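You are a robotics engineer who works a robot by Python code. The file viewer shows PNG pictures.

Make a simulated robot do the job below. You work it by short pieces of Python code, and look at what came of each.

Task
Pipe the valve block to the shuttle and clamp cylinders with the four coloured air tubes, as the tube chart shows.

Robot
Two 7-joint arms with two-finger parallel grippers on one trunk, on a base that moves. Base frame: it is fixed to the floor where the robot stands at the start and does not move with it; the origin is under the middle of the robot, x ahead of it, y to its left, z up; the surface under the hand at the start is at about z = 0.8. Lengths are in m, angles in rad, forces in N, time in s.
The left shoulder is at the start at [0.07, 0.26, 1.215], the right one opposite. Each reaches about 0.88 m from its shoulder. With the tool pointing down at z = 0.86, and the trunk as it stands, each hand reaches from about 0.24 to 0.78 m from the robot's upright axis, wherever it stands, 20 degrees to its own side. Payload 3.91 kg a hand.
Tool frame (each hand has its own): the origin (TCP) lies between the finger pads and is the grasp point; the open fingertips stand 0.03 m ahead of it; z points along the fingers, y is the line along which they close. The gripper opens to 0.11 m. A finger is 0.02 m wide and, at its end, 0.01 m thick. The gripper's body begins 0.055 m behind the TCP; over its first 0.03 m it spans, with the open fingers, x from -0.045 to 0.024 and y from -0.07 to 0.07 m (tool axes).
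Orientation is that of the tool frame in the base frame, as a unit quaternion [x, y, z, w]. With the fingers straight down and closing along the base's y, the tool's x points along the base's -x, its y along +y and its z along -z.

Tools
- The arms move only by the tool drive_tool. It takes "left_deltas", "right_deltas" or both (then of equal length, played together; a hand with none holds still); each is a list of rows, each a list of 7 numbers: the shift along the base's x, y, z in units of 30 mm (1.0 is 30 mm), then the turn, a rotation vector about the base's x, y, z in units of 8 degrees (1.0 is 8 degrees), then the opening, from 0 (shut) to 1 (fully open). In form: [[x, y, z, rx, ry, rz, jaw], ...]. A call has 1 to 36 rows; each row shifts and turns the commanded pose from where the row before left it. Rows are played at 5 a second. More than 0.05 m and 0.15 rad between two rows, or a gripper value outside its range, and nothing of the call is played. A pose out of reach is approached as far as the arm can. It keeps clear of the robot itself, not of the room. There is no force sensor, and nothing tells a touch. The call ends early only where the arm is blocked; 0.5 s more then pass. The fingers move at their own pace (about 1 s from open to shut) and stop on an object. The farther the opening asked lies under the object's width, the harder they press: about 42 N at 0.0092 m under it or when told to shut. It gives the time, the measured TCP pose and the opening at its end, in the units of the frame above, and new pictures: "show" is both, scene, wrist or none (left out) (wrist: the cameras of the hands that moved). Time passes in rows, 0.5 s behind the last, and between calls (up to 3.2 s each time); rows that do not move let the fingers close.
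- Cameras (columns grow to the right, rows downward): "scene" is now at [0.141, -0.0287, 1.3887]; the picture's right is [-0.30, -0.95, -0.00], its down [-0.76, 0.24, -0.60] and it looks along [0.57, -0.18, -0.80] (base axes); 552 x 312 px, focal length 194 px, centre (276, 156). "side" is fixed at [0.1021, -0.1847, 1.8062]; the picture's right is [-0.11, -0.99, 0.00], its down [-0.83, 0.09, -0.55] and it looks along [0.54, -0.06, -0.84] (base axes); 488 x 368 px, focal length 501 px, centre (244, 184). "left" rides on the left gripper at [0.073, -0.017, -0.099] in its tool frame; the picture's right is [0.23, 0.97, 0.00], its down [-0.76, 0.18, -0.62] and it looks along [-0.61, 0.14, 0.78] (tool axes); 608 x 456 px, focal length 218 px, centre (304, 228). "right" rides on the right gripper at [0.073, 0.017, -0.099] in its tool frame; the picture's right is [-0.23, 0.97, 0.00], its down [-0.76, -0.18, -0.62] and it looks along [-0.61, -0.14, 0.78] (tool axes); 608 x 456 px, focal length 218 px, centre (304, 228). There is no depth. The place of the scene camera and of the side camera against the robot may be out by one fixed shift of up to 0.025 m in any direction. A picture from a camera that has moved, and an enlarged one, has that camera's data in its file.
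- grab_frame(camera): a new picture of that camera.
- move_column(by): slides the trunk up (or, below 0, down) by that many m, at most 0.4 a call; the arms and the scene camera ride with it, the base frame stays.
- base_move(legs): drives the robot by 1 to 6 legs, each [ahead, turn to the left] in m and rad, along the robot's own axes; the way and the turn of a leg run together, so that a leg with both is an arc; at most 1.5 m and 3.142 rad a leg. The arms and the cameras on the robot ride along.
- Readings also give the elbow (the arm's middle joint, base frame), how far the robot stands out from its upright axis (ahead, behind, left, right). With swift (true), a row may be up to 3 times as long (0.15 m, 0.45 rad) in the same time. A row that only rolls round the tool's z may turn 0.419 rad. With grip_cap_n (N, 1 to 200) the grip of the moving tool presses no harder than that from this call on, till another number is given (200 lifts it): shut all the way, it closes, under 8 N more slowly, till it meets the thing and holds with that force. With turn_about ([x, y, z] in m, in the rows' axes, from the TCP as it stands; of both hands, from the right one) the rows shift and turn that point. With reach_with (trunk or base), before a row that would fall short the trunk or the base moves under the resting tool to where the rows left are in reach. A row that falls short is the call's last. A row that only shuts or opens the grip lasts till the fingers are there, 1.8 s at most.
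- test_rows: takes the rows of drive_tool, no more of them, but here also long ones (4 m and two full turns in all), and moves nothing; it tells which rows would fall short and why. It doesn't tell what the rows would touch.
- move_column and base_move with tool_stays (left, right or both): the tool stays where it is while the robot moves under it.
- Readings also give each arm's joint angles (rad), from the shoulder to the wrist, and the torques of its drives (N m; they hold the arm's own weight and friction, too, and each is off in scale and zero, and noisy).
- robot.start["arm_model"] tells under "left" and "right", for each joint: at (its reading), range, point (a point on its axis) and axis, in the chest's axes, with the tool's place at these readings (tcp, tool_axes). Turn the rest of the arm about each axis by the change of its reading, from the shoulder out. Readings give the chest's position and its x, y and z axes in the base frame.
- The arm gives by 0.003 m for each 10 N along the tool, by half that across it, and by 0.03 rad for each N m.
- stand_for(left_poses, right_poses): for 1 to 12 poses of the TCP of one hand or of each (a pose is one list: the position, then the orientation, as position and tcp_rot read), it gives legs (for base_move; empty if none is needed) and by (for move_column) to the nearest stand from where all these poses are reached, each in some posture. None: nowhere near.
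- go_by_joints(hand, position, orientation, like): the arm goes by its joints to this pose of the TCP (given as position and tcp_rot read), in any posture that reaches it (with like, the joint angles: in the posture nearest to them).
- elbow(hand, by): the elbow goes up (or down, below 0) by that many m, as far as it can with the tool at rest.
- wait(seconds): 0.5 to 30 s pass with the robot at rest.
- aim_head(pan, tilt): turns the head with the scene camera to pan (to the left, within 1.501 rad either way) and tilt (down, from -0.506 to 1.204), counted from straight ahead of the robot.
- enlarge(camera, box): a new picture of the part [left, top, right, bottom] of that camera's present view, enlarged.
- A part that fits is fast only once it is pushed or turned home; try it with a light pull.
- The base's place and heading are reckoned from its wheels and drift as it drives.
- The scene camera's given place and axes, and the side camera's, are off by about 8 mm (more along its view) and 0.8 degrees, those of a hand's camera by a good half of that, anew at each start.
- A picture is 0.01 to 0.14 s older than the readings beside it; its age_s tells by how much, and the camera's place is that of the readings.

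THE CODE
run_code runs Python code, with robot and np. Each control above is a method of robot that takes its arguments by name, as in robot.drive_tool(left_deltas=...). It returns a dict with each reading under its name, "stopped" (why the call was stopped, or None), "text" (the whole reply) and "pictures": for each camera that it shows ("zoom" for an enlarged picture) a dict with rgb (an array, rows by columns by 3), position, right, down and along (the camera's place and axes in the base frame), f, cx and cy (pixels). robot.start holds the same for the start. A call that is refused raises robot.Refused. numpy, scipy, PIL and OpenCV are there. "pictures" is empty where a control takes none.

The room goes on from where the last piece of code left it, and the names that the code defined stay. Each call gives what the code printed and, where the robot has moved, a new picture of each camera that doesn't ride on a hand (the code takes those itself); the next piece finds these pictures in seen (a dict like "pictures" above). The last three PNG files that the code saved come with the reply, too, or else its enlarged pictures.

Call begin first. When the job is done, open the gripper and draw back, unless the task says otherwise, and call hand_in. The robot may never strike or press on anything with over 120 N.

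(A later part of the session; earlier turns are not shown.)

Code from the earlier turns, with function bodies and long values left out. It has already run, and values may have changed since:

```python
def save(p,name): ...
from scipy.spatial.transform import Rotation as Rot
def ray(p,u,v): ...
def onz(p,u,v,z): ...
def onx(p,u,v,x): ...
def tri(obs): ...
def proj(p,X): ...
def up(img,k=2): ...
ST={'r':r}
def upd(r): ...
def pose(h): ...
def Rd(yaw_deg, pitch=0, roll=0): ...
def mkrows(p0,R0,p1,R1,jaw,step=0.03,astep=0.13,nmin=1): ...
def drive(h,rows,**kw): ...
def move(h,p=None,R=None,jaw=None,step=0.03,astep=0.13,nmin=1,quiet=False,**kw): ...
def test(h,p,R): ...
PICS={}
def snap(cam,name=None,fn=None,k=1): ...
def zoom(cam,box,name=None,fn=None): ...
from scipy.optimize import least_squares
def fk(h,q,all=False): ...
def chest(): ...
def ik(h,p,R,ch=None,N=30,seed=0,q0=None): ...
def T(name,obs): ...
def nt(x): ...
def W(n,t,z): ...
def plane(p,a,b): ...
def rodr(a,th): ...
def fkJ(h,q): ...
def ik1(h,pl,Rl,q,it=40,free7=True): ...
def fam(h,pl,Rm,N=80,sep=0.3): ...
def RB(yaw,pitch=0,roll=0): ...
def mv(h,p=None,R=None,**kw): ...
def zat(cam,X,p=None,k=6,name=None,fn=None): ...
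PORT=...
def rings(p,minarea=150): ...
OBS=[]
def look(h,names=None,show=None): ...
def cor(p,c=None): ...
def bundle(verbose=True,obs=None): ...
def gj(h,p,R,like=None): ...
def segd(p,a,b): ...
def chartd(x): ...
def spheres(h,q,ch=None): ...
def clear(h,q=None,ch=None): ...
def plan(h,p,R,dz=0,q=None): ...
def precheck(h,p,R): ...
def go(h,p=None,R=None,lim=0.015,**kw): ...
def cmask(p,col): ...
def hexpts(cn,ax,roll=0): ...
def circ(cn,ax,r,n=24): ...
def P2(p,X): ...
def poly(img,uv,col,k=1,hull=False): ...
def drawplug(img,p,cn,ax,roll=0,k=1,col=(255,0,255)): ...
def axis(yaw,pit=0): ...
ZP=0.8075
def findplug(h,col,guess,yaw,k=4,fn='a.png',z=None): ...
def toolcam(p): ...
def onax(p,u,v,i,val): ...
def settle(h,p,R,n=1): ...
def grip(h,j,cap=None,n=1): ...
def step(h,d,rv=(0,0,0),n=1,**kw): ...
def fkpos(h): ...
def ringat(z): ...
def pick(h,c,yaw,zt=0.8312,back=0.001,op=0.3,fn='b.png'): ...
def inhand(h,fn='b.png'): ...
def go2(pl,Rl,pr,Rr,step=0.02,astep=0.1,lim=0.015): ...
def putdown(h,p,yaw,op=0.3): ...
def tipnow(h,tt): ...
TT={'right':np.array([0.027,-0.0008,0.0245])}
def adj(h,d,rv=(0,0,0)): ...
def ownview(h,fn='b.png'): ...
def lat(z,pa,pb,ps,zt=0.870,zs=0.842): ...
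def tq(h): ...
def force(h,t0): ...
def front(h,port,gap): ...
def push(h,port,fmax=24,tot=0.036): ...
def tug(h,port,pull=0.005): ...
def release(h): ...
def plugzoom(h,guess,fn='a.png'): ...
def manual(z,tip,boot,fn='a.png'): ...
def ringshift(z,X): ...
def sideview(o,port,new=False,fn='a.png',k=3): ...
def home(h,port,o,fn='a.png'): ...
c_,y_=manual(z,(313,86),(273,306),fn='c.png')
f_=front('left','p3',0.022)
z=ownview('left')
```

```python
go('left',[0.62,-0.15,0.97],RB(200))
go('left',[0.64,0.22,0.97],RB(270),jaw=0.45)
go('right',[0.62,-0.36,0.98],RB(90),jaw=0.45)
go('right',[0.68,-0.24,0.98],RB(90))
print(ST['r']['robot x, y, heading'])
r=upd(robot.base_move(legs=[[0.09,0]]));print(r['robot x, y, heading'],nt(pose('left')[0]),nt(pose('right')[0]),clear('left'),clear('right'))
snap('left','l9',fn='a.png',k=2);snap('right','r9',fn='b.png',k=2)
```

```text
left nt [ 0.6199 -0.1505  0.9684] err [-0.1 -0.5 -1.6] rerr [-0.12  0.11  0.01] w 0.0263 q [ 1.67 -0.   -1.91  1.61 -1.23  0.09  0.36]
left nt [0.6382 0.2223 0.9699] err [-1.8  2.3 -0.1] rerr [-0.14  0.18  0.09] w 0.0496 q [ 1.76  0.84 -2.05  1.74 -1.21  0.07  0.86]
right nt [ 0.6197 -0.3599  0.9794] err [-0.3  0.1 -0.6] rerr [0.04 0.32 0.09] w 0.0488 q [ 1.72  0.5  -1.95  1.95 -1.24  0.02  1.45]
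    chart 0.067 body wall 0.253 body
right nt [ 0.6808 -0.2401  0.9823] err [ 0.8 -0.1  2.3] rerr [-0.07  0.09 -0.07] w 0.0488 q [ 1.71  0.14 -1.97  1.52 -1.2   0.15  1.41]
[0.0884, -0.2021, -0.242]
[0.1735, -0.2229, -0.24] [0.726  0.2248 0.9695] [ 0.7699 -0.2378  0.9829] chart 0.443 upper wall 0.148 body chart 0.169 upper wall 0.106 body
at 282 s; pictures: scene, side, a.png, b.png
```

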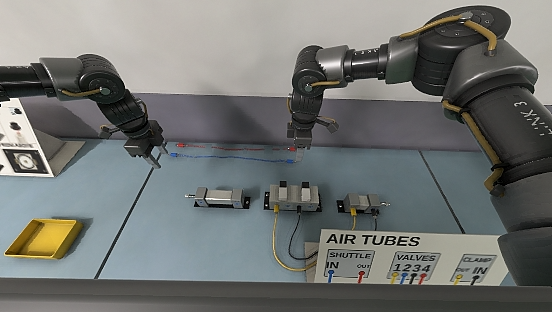

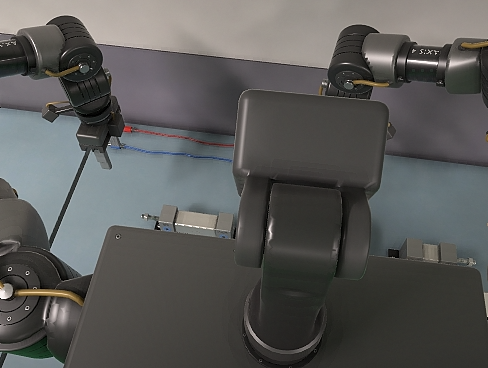

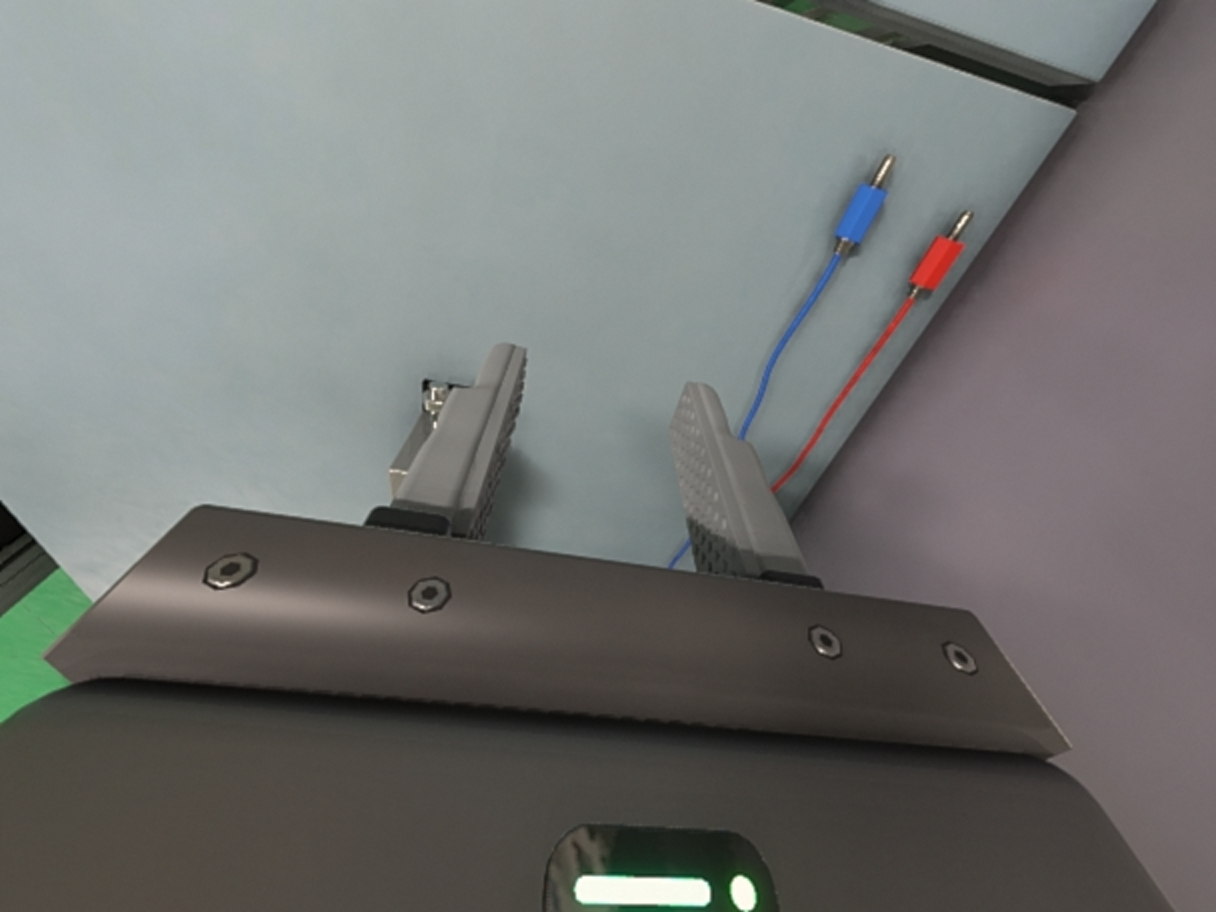

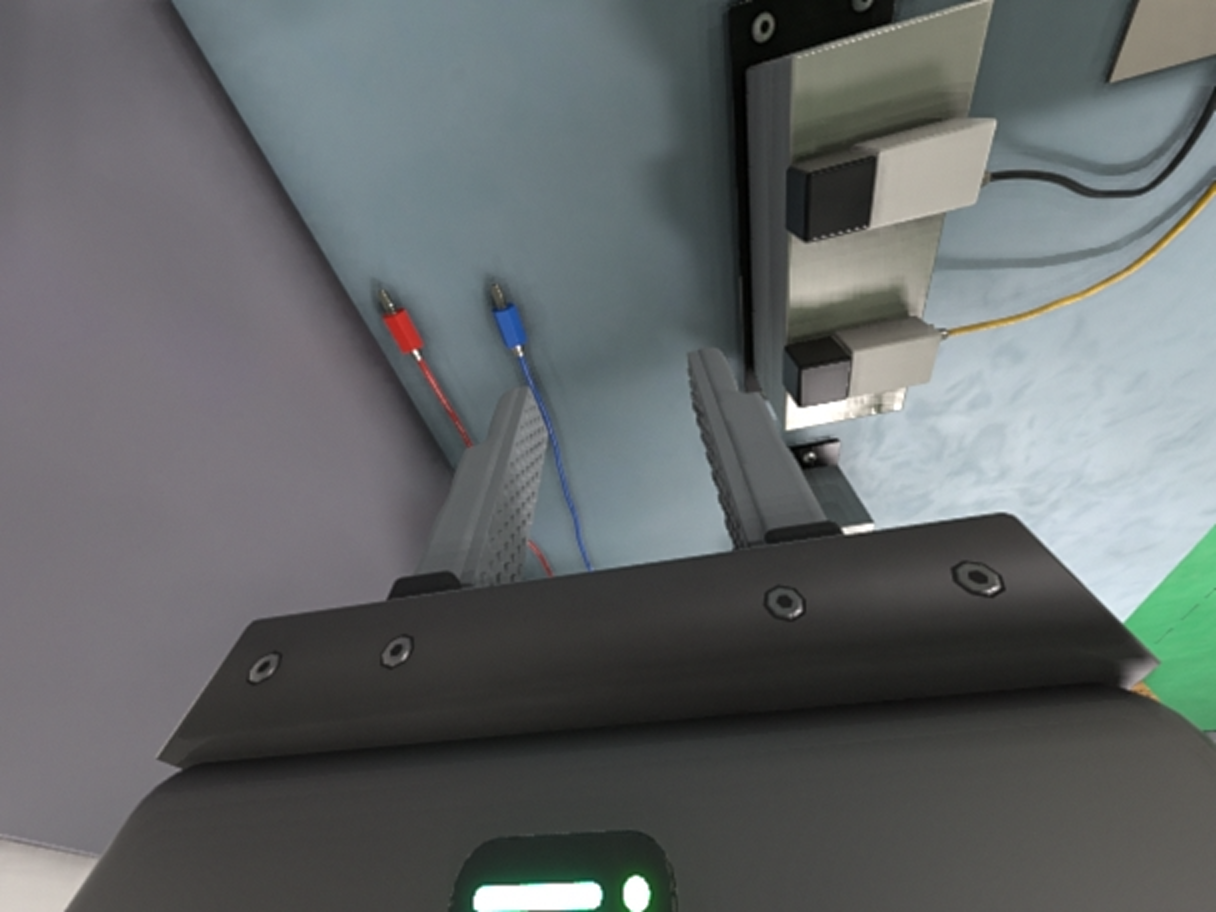

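```python
l9,r9=cor(PICS['l9']),cor(PICS['r9'])
print('edge',nt(onz(l9,1077/2,110/2,.8)),nt(onz(l9,795/2,520/2,.8)),nt(onz(r9,172/2,0,.8)),nt(onz(r9,452/2,465/2,.8)))
gBL,gRL=nt(onz(l9,861/2,214/2,ZP)),nt(onz(l9,937/2,263/2,ZP));gBR,gRR=nt(onz(r9,510/2,326/2,ZP)),nt(onz(r9,403/2,331/2,ZP));print(gBL,gRL,gBR,gRR)
pl=[plane(cor(PICS['l7']),(975/2,610/2),(608,670/2)),plane(cor(PICS['l8']),(915/2,545/2),(608,608/2)),plane(r9,(0,835/2),(100/2,855/2)),plane(cor(PICS['r1']),(0,673/2),(608,566/2)),plane(cor(PICS['R0']|{'cam':'right'}),(0,327),(608,328))]
for t in(-0.3,0.2):
    A=np.array([nt(n)[[0,2]] for n,d in pl]);b=np.array([d-nt(n)[1]*t for n,d in pl]);s=np.linalg.lstsq(A,b,rcond=None)[0];print('wall line',t,s,A@s-b)
# rays on that line
for p,uv in((cor(PICS['l7']),(608,335)),(cor(PICS['l8']),(608,304)),(r9,(0,417)),(cor(PICS['r1']),(0,336)),(cor(PICS['r1']),(608,283))):
    o,d=ray(p,*uv);print(nt(o),[nt(o+d*(n_-nt(o)[0])/nt(d)[0]) for n_ in(0.94,0.97)])
```

```text
edge [0.932  0.3446 0.8   ] [0.9381 0.0538 0.8   ] [ 0.9374 -0.3897  0.8   ] [ 0.9356 -0.1125  0.8   ]
[0.8522 0.2827 0.8075] [0.9081 0.2703 0.8075] [ 0.8425 -0.2171  0.8075] [ 0.9114 -0.2294  0.8075]
wall line -0.3 [0.9389 1.0504] [ 0.0011  0.0002 -0.0025 -0.0021  0.0033]
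wall line 0.2 [0.9323 1.0484] [-0.0003 -0.0002 -0.0005 -0.0054  0.0062]
[0.5627 0.1078 1.016 ] [array([ 0.94  , -0.0726,  1.0494]), array([ 0.97  , -0.0869,  1.052 ])]
[0.4593 0.0816 1.0258] [array([ 0.94  , -0.0139,  1.0495]), array([ 0.97  , -0.0199,  1.051 ])]
[ 0.7552 -0.3092  1.0771] [array([ 0.94  , -0.2028,  1.0516]), array([ 0.97  , -0.1855,  1.0474])]
[ 0.6065 -0.265   1.2507] [array([ 0.94  , -0.9134,  1.0536]), array([ 0.97  , -0.9718,  1.0359])]
[ 0.6065 -0.265   1.2507] [array([0.94  , 0.143 , 1.0503]), array([0.97  , 0.1797, 1.0322])]
at 282 s; pictures: none, as the robot has not moved
```

```python
WALL=0.938
def clear(h,q=None,ch=None):
    if q is None:q=ST['r'][h+'_joint angles']
    S=spheres(h,q,ch);a=min((chartd(x)-r,n) for n,x,r in S)
    return 'chart %.3f %s wall %.3f %s'%(*a,*walld(h,q,ch))
def walld(h,q,ch=None):
    c,C=ch or chest();P,Rt,pts,J=fkJ(h,np.array(q));P=C@P+c;Rt=C@Rt
    L_=[(WALL-nt(x)[0]-r,n) for n,x,r in spheres(h,q,ch) if n!='body']
    L_+=[(WALL-nt(P+Rt@[x,y,z])[0],'body') for x in(-.045,.024) for y in(-.07,.07) for z in(-.055,-.11)]
    return min(L_)
def precheck(h,p,R):
    c,C=chest();p0,R0=pose(h);q=np.array(ST['r'][h+'_joint angles']);p1=p0 if p is None else W(*p);R1=R0 if R is None else R
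    rv=(R1*R0.inv()).as_rotvec();n=max(2,int(np.linalg.norm(p1-p0)/0.025),int(np.linalg.norm(rv)/0.2));worst=(9,'');ww=(9,'')
    for s in np.linspace(0,1,n+1)[1:]:
        q2,_=ik1(h,C.T@(p0+s*(p1-p0)-c),C.T@(Rot.from_rotvec(rv*s)*R0).as_matrix(),q,free7=False)
        if q2 is None: print('  (own IK fails at %.2f)'%s);break
        q=q2;worst=min(worst,min((chartd(x)-r,nm) for nm,x,r in spheres(h,q)));w=walld(h,q);ww=min(ww,(w[0]+0.007,w[1]))
    return worst,ww
go('left',[0.84,0.283,0.89],RB(270));cl,yl=findplug('left','b',gBL,90,fn='a.png');print(clear('left'))
go('right',[0.835,-0.217,0.89],RB(92));cr,yr=findplug('right','b',gBR,-88,fn='b.png');print(clear('right'))
```

```text
left nt [0.8416 0.2829 0.8893] err [ 1.6 -0.1 -0.7] rerr [-0.07  0.09 -0.07] w 0.0496 q [ 1.52  0.55 -2.15  0.88 -1.05  0.34  0.41]
    chart 0.407 upper wall 0.027 body
b plug [0.8515 0.2824 0.8075] yaw 84.6 res px 4.87
chart 0.407 upper wall 0.027 body
right nt [ 0.8357 -0.2183  0.8909] err [ 0.7 -1.3  0.9] rerr [-0.18 -0.14 -0.2 ] w 0.0488 q [ 1.52 -0.05 -2.11  0.97 -1.09  0.25  1.1 ]
    chart 0.132 upper wall 0.033 body
b plug [ 0.8426 -0.217   0.8075] yaw -91.3 res px 1.87
chart 0.132 upper wall 0.033 body
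at 285 s; pictures: scene, side, a.png, b.png
```

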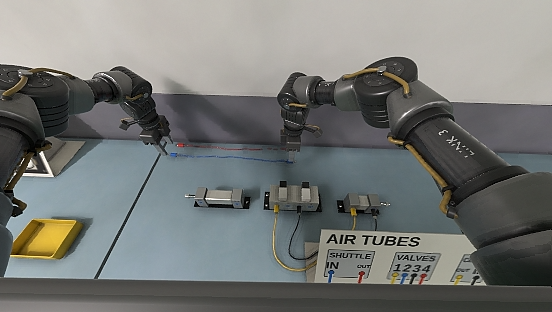

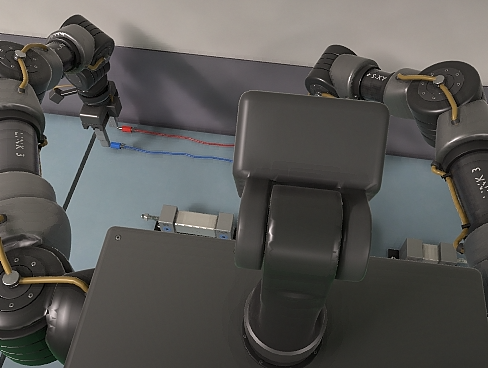

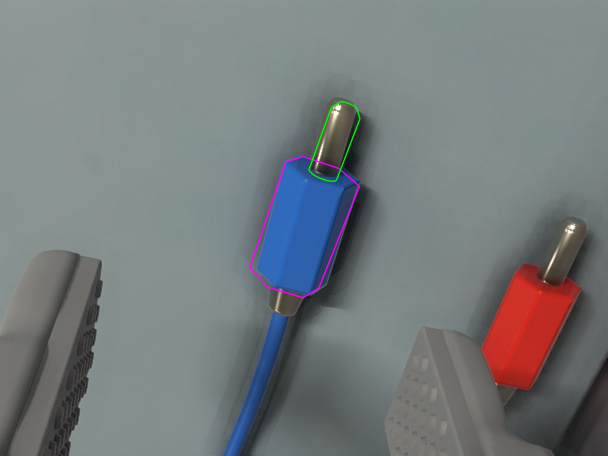

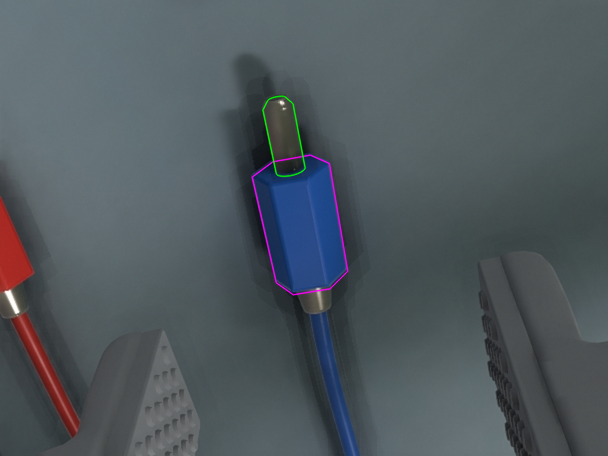

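```python
pick('right',cr,yr,fn='b.png');print(clear('right'))
pick('left',[0.8513,0.2828,ZP],87.3,fn='a.png');print(clear('left'))
go2([0.83,0.275,0.90],RB(268),[0.825,-0.21,0.90],RB(90))
go2([0.78,0.272,1.0],RB(270),[0.78,-0.21,1.0],RB(90))
```

```text
right nt [ 0.843  -0.2149  0.8539] err [ 0.4  1.1 -1.1] rerr [ 0.32 -0.05  0.24] w 0.0331 q [ 1.44 -0.1  -2.15  0.8  -1.05  0.28  1.07]
    chart 0.117 upper wall 0.025 body
right nt [ 0.8425 -0.2153  0.8313] err [-0.1  0.7  0.1] rerr [-0.07  0.09  0.14] w 0.0331 q [ 1.39 -0.14 -2.19  0.71 -1.03  0.3   1.04]
    chart 0.105 upper wall 0.026 body
right width 0.0143 [ 0.8429 -0.2154  0.8312]
chart 0.105 upper wall 0.025 body
left nt [0.8521 0.2815 0.8537] err [ 0.9 -0.3 -1.3] rerr [ 0.37  0.27 -0.08] w 0.0332 q [ 1.43  0.46 -2.2   0.7  -1.    0.42  0.33]
    chart 0.395 upper wall 0.017 body
left nt [0.8508 0.2828 0.8321] err [-0.4  1.   0.9] rerr [-0.12 -0.23 -0.08] w 0.0332 q [ 1.38  0.44 -2.21  0.64 -0.95  0.43  0.32]
    chart 0.391 upper wall 0.018 body
left width 0.0144 [0.8509 0.2827 0.8317]
chart 0.390 upper wall 0.018 body
left [0.8295 0.2745 0.9023] err [-0.5 -0.5  2.3] 0.0144 [ 1.56  0.61 -2.09  1.04 -1.1   0.25  0.43] chart 0.413 upper wall 0.041 body
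right [ 0.8235 -0.2091  0.9015] err [-1.5  0.9  1.5] 0.0143 [ 1.56 -0.04 -2.09  1.07 -1.1   0.23  1.2 ] chart 0.135 upper wall 0.045 body
left [0.7797 0.2718 0.9997] err [-0.3 -0.2 -0.3] 0.0144 [ 1.78  0.8  -2.04  1.44 -1.27  0.19  0.62] chart 0.439 upper wall 0.090 body
right [ 0.781  -0.2109  0.9999] err [ 1.  -0.9 -0.1] 0.0143 [ 1.73  0.07 -1.93  1.43 -1.25  0.2   1.39] chart 0.167 upper wall 0.087 body
at 295 s; pictures: scene, side, b.png, a.png
```

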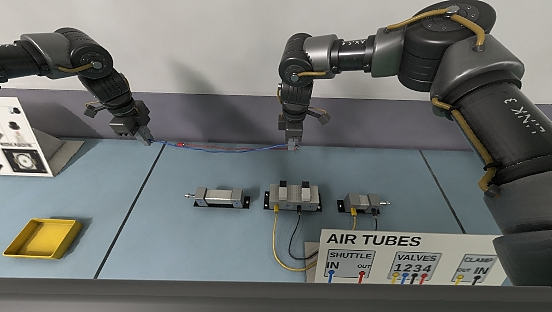

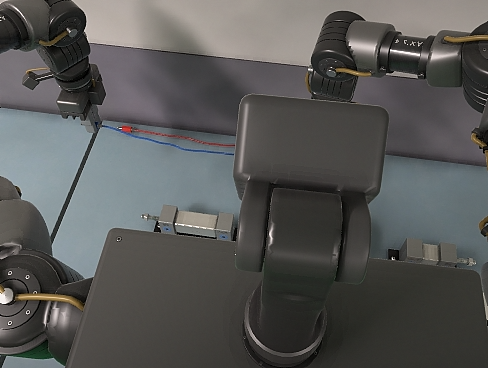

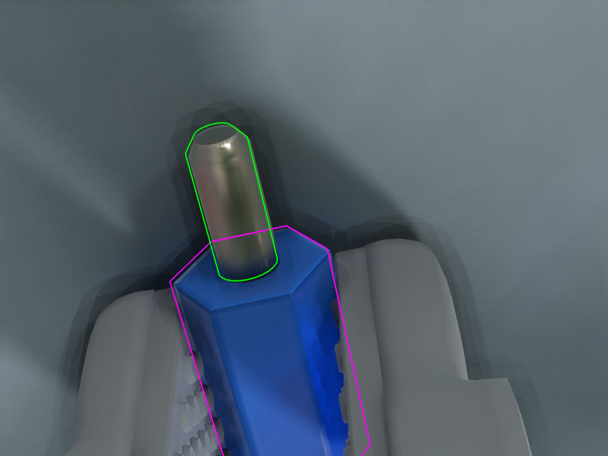

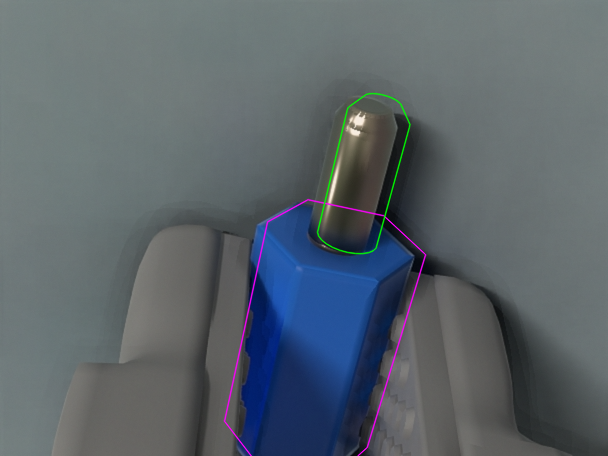

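```python
r=upd(robot.base_move(legs=[[-0.088,0]]));print(r['robot x, y, heading'])
go2([0.54,0.27,1.0],RB(270),[0.59,-0.20,1.0],RB(95))
go2([0.52,0.22,0.96],RB(260),[0.575,-0.208,0.96],RB(180))
TT['right']=np.array([0.0272,0,0.0237])
go2([0.51,0.20,0.86],RB(250),front('right','p2',0.022),RB(180),step=0.015)
snap('right',fn='b.png',k=2)
```

```text
[0.0879, -0.197, -0.24]
left [0.5367 0.2678 1.0012] err [-3.3 -2.2  1.2] 0.0144 [ 1.89  1.12 -2.08  2.1  -1.31  0.    0.92] chart 0.490 body wall 0.330 body
right [ 0.5862 -0.2011  1.0015] err [-3.8 -1.1  1.5] 0.0143 [ 1.76  0.09 -1.9   1.86 -1.22  0.09  1.7 ] chart 0.066 body wall 0.280 body
left [0.5222 0.2203 0.9598] err [ 2.2  0.3 -0.2] 0.0144 [ 1.79  1.02 -2.12  2.19 -1.2  -0.11  0.91] chart 0.437 j6 wall 0.340 j5
right [ 0.5753 -0.2061  0.9588] err [ 0.3  1.9 -1.2] 0.0143 [ 1.77  0.05 -2.08  1.88 -1.04  0.04  0.25] chart 0.064 body wall 0.255 cam
left [0.5094 0.2012 0.8612] err [-0.6  1.2  1.2] 0.0144 [ 1.51  0.93 -2.15  2.07 -1.02 -0.31  0.68] chart 0.411 j6 wall 0.339 j5
right [ 0.5755 -0.2073  0.8647] err [ 0.8  0.8 -1.1] 0.0143 [ 1.57  0.02 -2.18  1.74 -0.96 -0.09  0.14] chart 0.060 j6 wall 0.257 cam
at 304 s; pictures: scene, side, b.png
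```

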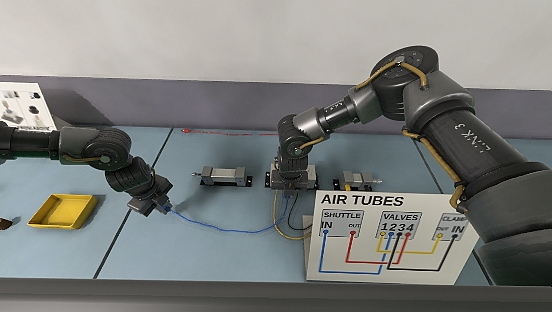

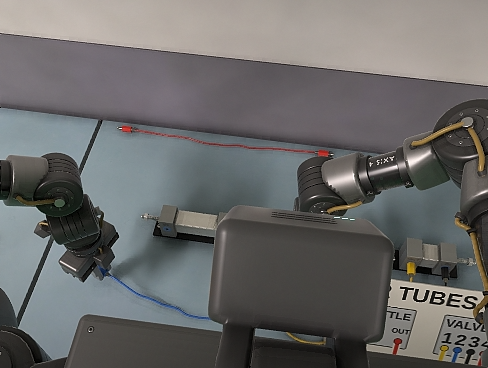

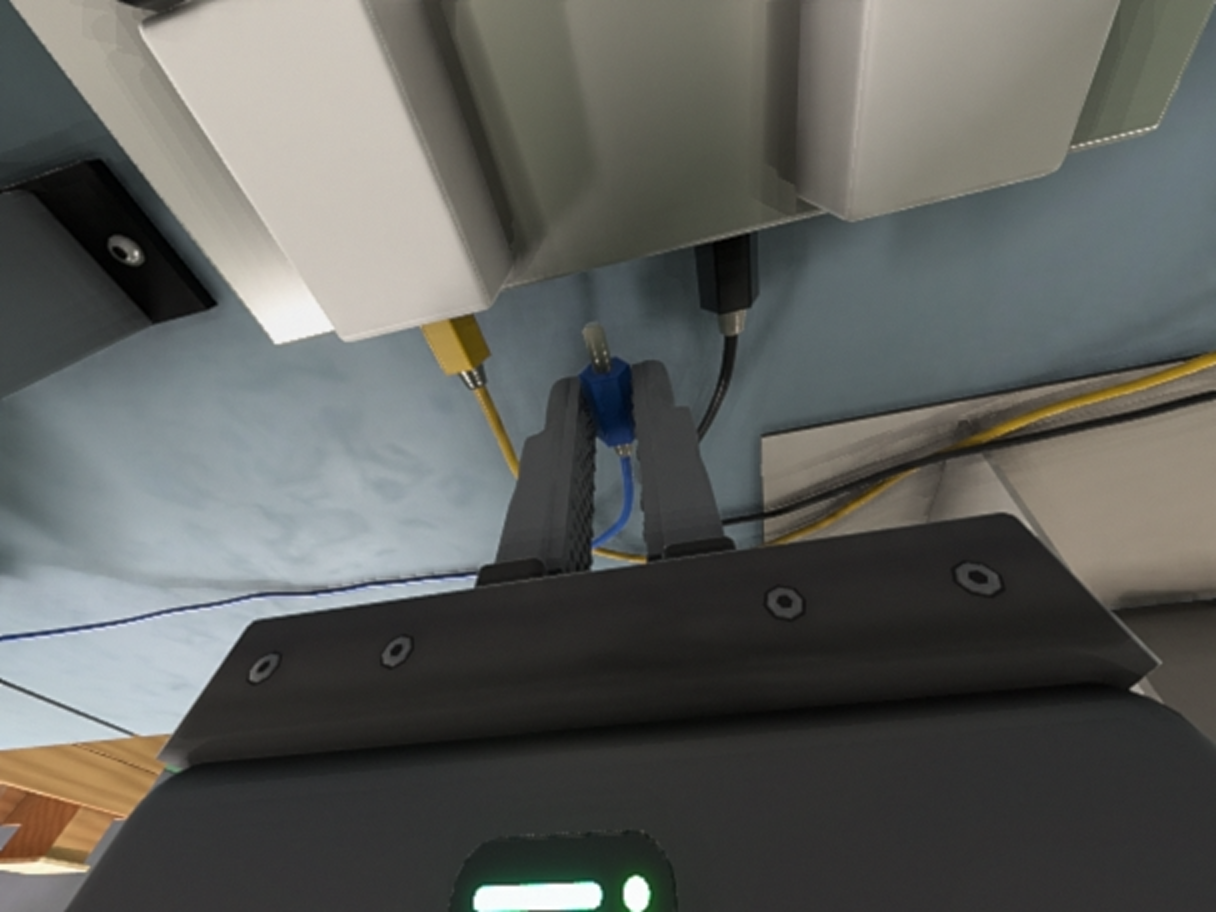

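```python
putdown('left',[0.51,0.18],65)
OLD=dict(PORT);OBS0=list(OBS);OBS.clear()
for P_,R_ in[([0.55,0.10,0.93],RB(300)),([0.555,0.04,0.94],RB(320)),([0.55,-0.03,0.95],RB(300,5))]:
    go('left',P_,R_,jaw=0.7);look('left',['shIN','shOUT','p2','p4'])
go('left',[0.56,-0.07,0.94],RB(275,20));look('left',['shIN','shOUT','p2','p4'])
def reloc():
    def res(x):
        out=[]
        for o in OBS:
            p=cor(o['z']);X=tf(OLD[o['n']],x);out+=list((proj(p,X)-o['uv'])/p['f']*((X-p['position'])@p['along'])*1000)
        return np.r_[out,x[2]/0.002*.5,x[3]/0.003*.5]
    def tf(X,x): return Rot.from_euler('z',x[3]).apply(X-OLD['p2'])+OLD['p2']+W(*x[:3])
    s=least_squares(res,np.zeros(4),x_scale=1e-3,loss='soft_l1');print('shift',s.x*1000,'res',np.round(s.fun,1))
    for n_ in OLD: PORT[n_]=tf(OLD[n_],s.x)
reloc()
sideview('left','p2',True)
z=zoom('right',[203,110,406,262],'own');save(up(z['rgb']),'b.png');z=cor(z)
```

```text
left nt [0.5113 0.1785 0.8503] err [ 1.3 -1.5  0.3] rerr [-0.11 -0.3  -0.  ] w 0.0144 q [ 1.5   0.86 -2.18  2.08 -0.99 -0.35  0.66]
left nt [0.5096 0.1817 0.8317] err [-0.4  1.7 -0.8]  w 0.0144 q [ 1.46  0.86 -2.18  2.04 -0.96 -0.37  0.62]
left width 0.0334 [0.5098 0.1819 0.8312]
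left nt [0.5065 0.1791 0.9016] err [-3.5 -0.9  1.6]  w 0.0334 q [ 1.64  0.89 -2.18  2.19 -1.07 -0.28  0.76]
left nt [0.553  0.0976 0.9286] err [ 3.  -2.4 -1.4] rerr [0.14 0.18 0.15] w 0.0772 q [ 1.64  0.65 -2.04  2.12 -1.18 -0.16  1.92]
  saw ['shIN:2.8']
left nt [0.5543 0.0411 0.9387] err [-0.7  1.1 -1.3] rerr [0.15 0.05 0.02] w 0.0772 q [ 1.66  0.5  -1.99  2.12 -1.21 -0.13  2.43]
  saw ['shOUT:1.6']
left nt [ 0.5491 -0.03    0.9516] err [-0.9  0.   1.6] rerr [-0.04 -0.18 -0.07] w 0.0772 q [ 1.64  0.37 -1.94  2.13 -1.17 -0.19  2.22]
  saw ['shIN:11.0', 'shOUT:2.0']
left nt [ 0.5608 -0.0692  0.9404] err [0.8 0.8 0.4] rerr [-0.34  0.38 -0.41] w 0.0772 q [ 1.52  0.48 -1.88  2.06 -0.94 -0.2   1.56]
  saw ['shOUT:6.5']
shift [-0.638   1.2764  0.8573  1.6537] res [ 1.5  0.  -1.   0.6 -0.4 -0.1 -0.3 -0.6  0.3 -0.2  0.2  0.3]
ring anchored, shift px [-2.9 -0.4]
px/mm 13.2 image-up is (n,t,z) [ 0.   -0.56  0.83]
at 315 s; pictures: scene, side, a.png, b.png
```

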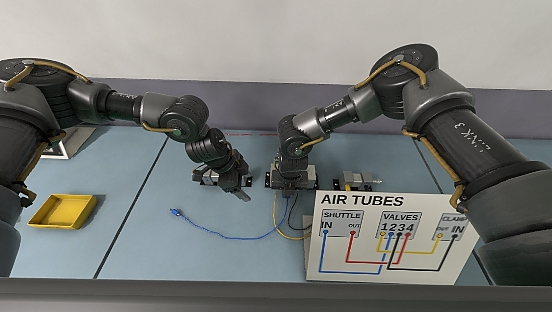

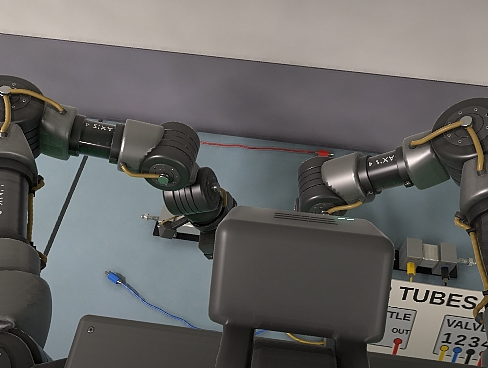

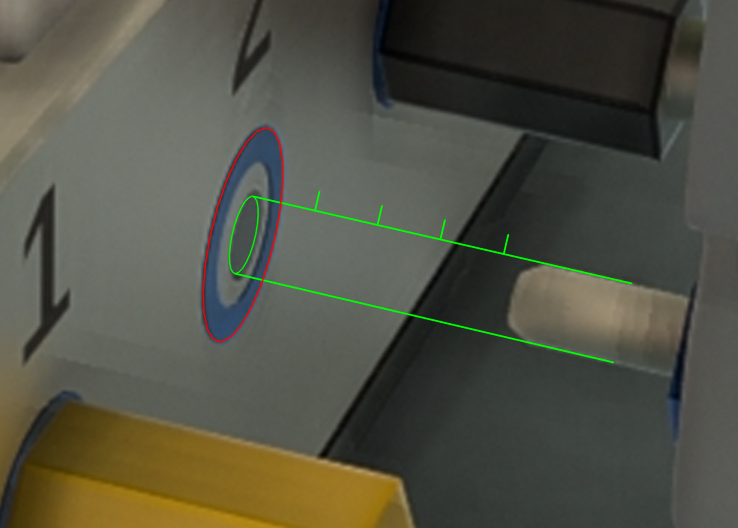

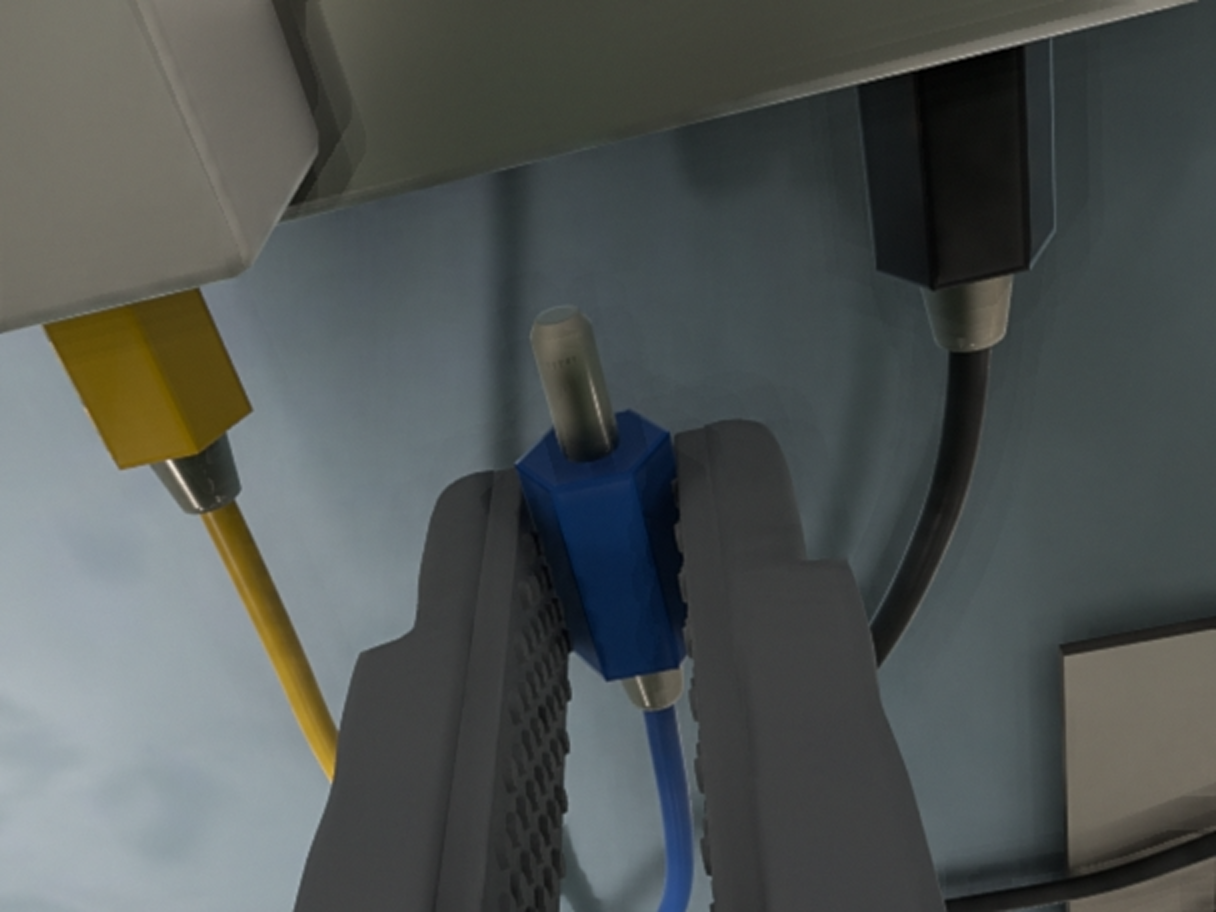

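```python
lat(z,(192,455),(967,278),(557,315),zt=0.8425,zs=0.842)
print(tipnow('right',TT['right']),nt(PORT['p2']),nt(onz(z,243/2,272/2,0.892)))
```

```text
cap [ 0.5966 -0.1668  0.8425] [ 0.5976 -0.2432  0.8425] w 0.0764 stem [ 0.6024 -0.2059  0.842 ] stem - centre mm -0.9
[ 0.6019 -0.2077  0.8414] [ 0.6232 -0.2067  0.8429] [ 0.6277 -0.1971  0.892 ]
at 315 s; pictures: none, as the robot has not moved
```

```python
adj('right',[17,0.9,1.2]);sideview('left','p2')
z=zoom('right',[203,110,406,262],'own');save(up(z['rgb']),'b.png');z=cor(z)
```

```text
tip [ 0.6193 -0.2071  0.8438] w 0.0143
ring anchored, shift px [-1.4  0.4]
px/mm 13.2 image-up is (n,t,z) [ 0.   -0.56  0.83]
at 315 s; pictures: scene, side, a.png, b.png
```

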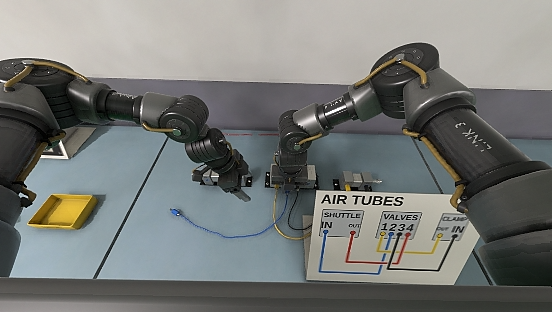

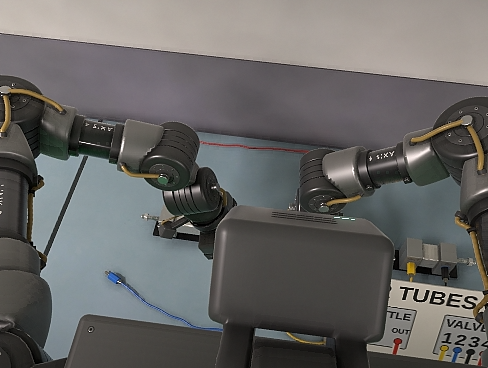

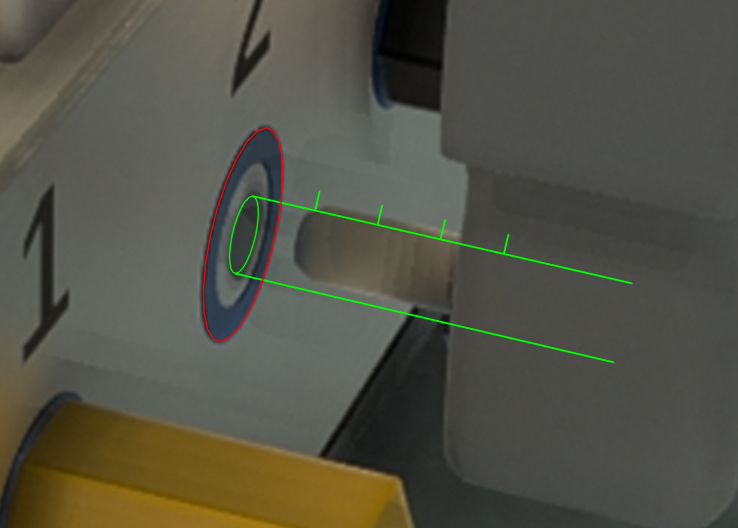

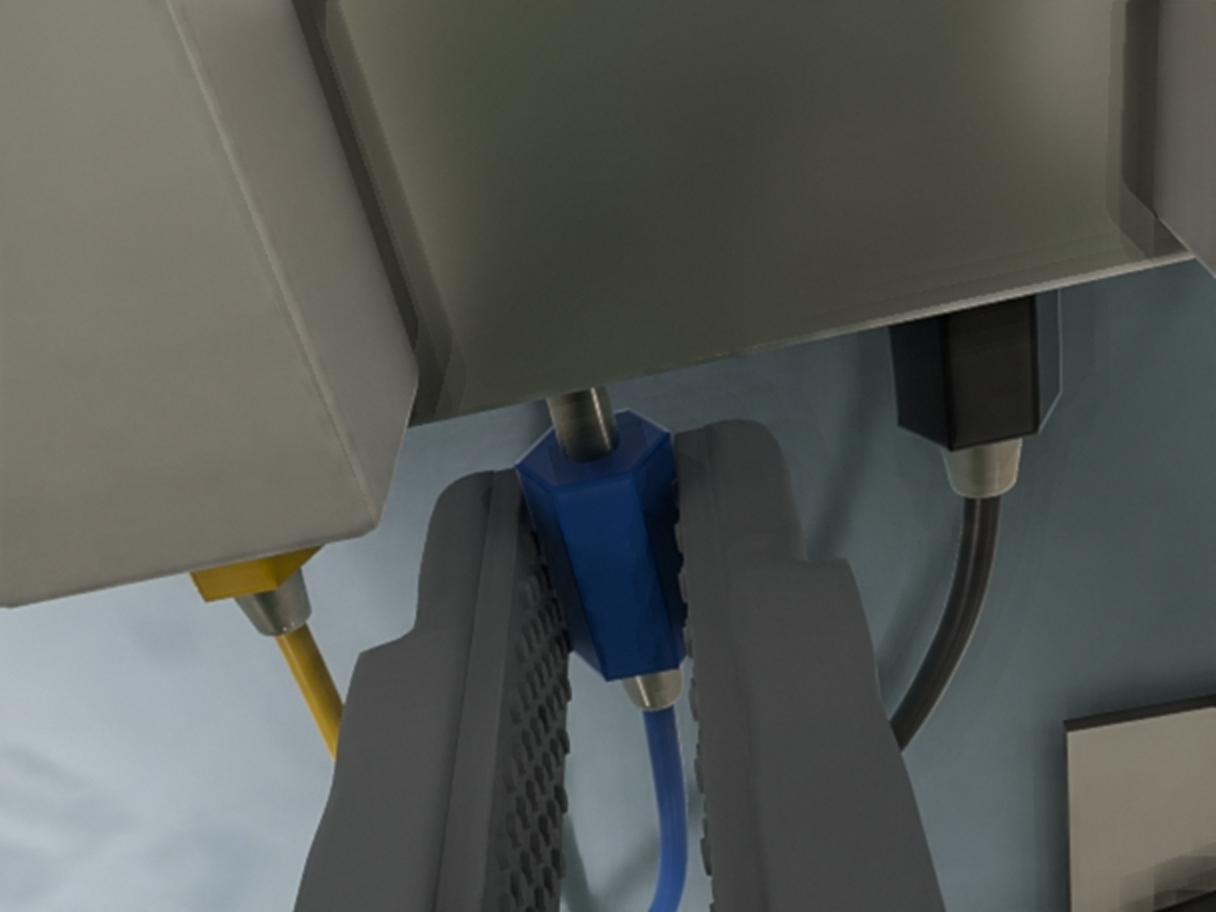

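```python
lat(z,(271,589),(983,440),(557,315),zt=0.8425,zs=0.8435)
adj('right',[0,0.2,-0.5])
home('right','p2','left')
```

```text
cap [ 0.5973 -0.1678  0.8425] [ 0.5983 -0.2439  0.8425] w 0.0761 stem [ 0.6206 -0.2058  0.8435] stem - centre mm 0.1
tip [ 0.6197 -0.2069  0.8415] w 0.0143
cmd 3 depth -2.0 lag 1.5 dt -0.3 dz 1.4 [ 1.5 -1.1  1.7] 0.0143
cmd 6 depth 2.9 lag -0.5 dt -1.0 dz 1.4 [ 0.5 -0.1 -0.8] 0.0143
cmd 9 depth 2.7 lag 2.8 dt -0.1 dz 0.1 [ 2.1 -3.3  3.9] 0.0143
cmd 12 depth 6.2 lag 2.3 dt -0.2 dz -0.4 [ 5.7 -2.6  5. ] 0.0143
cmd 15 depth 8.3 lag 3.2 dt 0.2 dz 0.8 [ 4.4 -3.1  8.6] 0.0143
cmd 18 depth 10.1 lag 4.4 dt 1.2 dz 1.6 [ 8.3 -2.4  7.1] 0.0143
cmd 21 depth 10.8 lag 6.6 dt 0.3 dz 0.8 [11.  -3.3 12.8] 0.0143
cmd 24 depth 16.0 lag 4.5 dt 0.9 dz 0.5 [ 9.2 -4.2 11.6] 0.0143
cmd 27 depth 16.2 lag 7.2 dt 0.9 dz 0.5 [15.1 -4.1 12.2] 0.0143
cmd 30 depth 16.2 lag 10.2 dt 0.9 dz 0.4 [20.  -3.6 11.4] 0.0143
cmd 33 depth 16.2 lag 13.2 dt 0.8 dz 0.4 [25.5 -5.2 15.1] 0.0143
tug -13.2 depth 16.2 [ 3.4 -2.   5.1]
tug -4.0 depth 16.2 [-4.4 -3.5  5. ]
tug 4.0 depth 16.2 [ 3.7 -3.3  5.2]
right width 0.0267 [ 0.6132 -0.2084  0.8665]
ring not seen, old anchor
px/mm 13.2 image-up is (n,t,z) [ 0.   -0.56  0.83]
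at 326 s; pictures: scene, side, a.png
```

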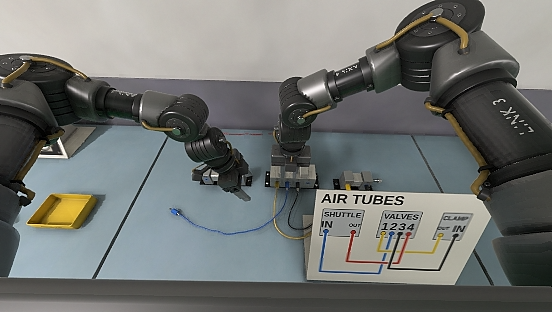

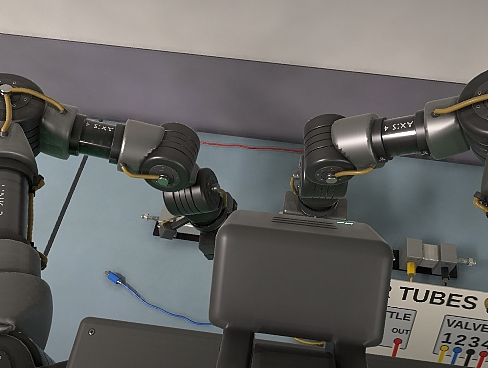

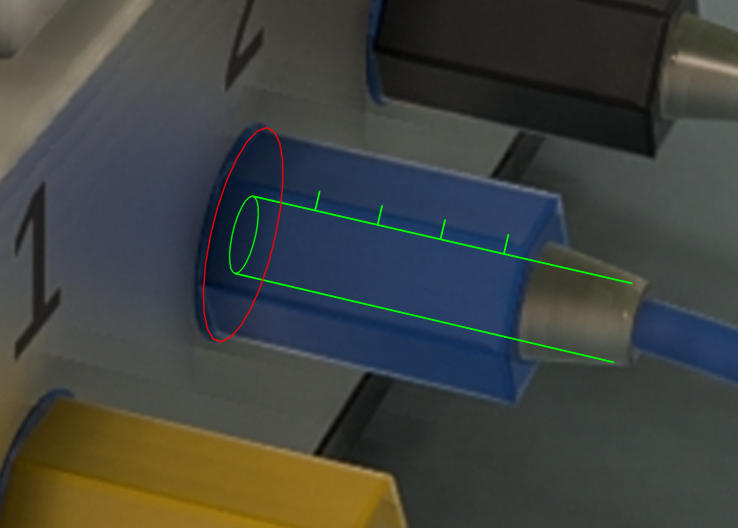

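```python
go('left',[0.54,0.10,0.95],RB(260),jaw=0.45)
go('left',[0.51,0.18,0.89],RB(240))
c_,y_=findplug('left','b',[0.51,0.18],60);z=plugzoom('left',c_,fn='b.png')
```

```text
left nt [0.5394 0.0974 0.9517] err [-0.6 -2.6  1.7] rerr [0.04 0.16 0.29] w 0.0495 q [ 1.71  0.66 -2.05  2.2  -1.19 -0.14  1.29]
left nt [0.5114 0.1806 0.8904] err [1.4 0.6 0.4] rerr [ 0.17  0.19 -0.13] w 0.0495 q [ 1.56  0.89 -2.13  2.13 -1.08 -0.3   0.61]
b plug [0.5076 0.1811 0.8075] yaw 65.0 res px 2.28
at 329 s; pictures: scene, side, a.png, b.png
```

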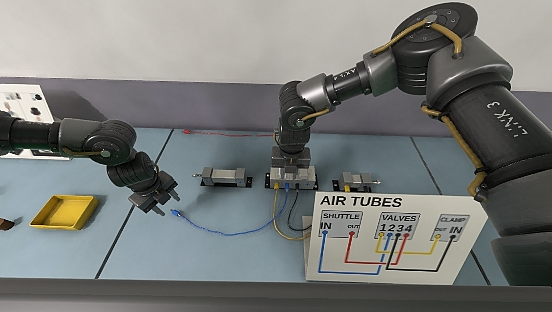

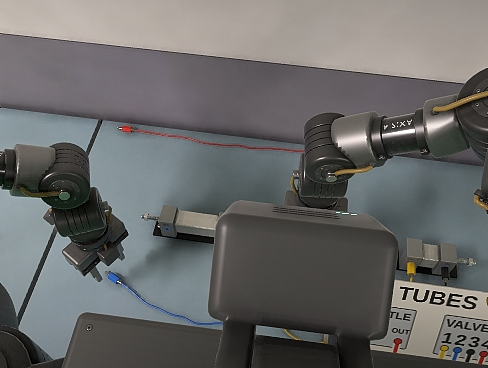

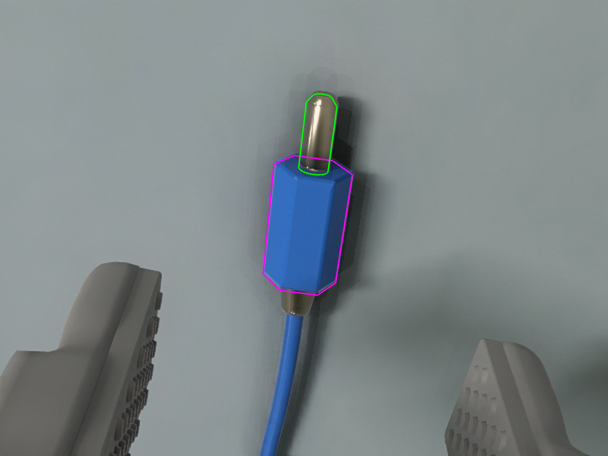

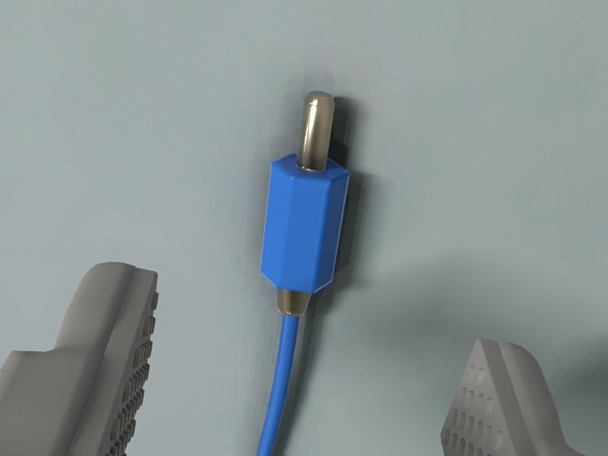

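```python
pick('left',c_,y_,fn='c.png')
TT['left']=np.array([0.0275,0,0.0235])
go('left',[c_[0],c_[1],0.866],None)
f_=front('left','shIN',0.022);f_[2]=0.8425+0.0235
go('left',f_,RB(180),step=0.015)
go('right',[0.595,-0.18,0.96],RB(90),jaw=0.7)
go('right',[0.57,-0.05,0.94],RB(85,20));print(clear('right'))
sideview('right','shIN',True);z=ownview('left')
```

```text
left nt [0.5062 0.1803 0.8557] err [-1.   0.1  0.7] rerr [-0.06 -0.15  0.03] w 0.0335 q [ 1.46  0.88 -2.13  2.07 -1.01 -0.36  0.64]
left nt [0.5063 0.18   0.8295] err [-0.9 -0.2 -1.7] rerr [ 0.05 -0.1  -0.07] w 0.0335 q [ 1.39  0.87 -2.13  2.01 -0.96 -0.39  0.59]
left width 0.0145 [0.5063 0.1801 0.8295]
left nt [0.5076 0.1839 0.8663] err [0.  2.8 0.3]  w 0.0145 q [ 1.48  0.89 -2.13  2.09 -1.03 -0.35  0.65]
left nt [0.5747 0.0886 0.8661] err [-0.1 -2.7  0.1] rerr [-0.21  0.14  0.25] w 0.0145 q [ 1.52  0.57 -2.13  1.9  -1.02 -0.22 -0.31]
right nt [ 0.5951 -0.1781  0.959 ] err [ 0.1  1.9 -1. ] rerr [-0.11 -0.23 -0.07] w 0.0765 q [ 1.66  0.02 -1.93  1.73 -1.2   0.02  1.72]
right nt [ 0.5706 -0.0529  0.9394] err [ 0.6 -2.9 -0.6] rerr [-0.03  0.18 -0.04] w 0.0765 q [ 1.52 -0.06 -1.84  1.66 -0.97 -0.16  1.79]
chart 0.113 cam wall 0.287 upper
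ring anchored, shift px [-4.6  5.6]
px/mm 13.0 image-up is (n,t,z) [0.   0.56 0.83]
at 340 s; pictures: scene, side, c.png, a.png, b.png
```

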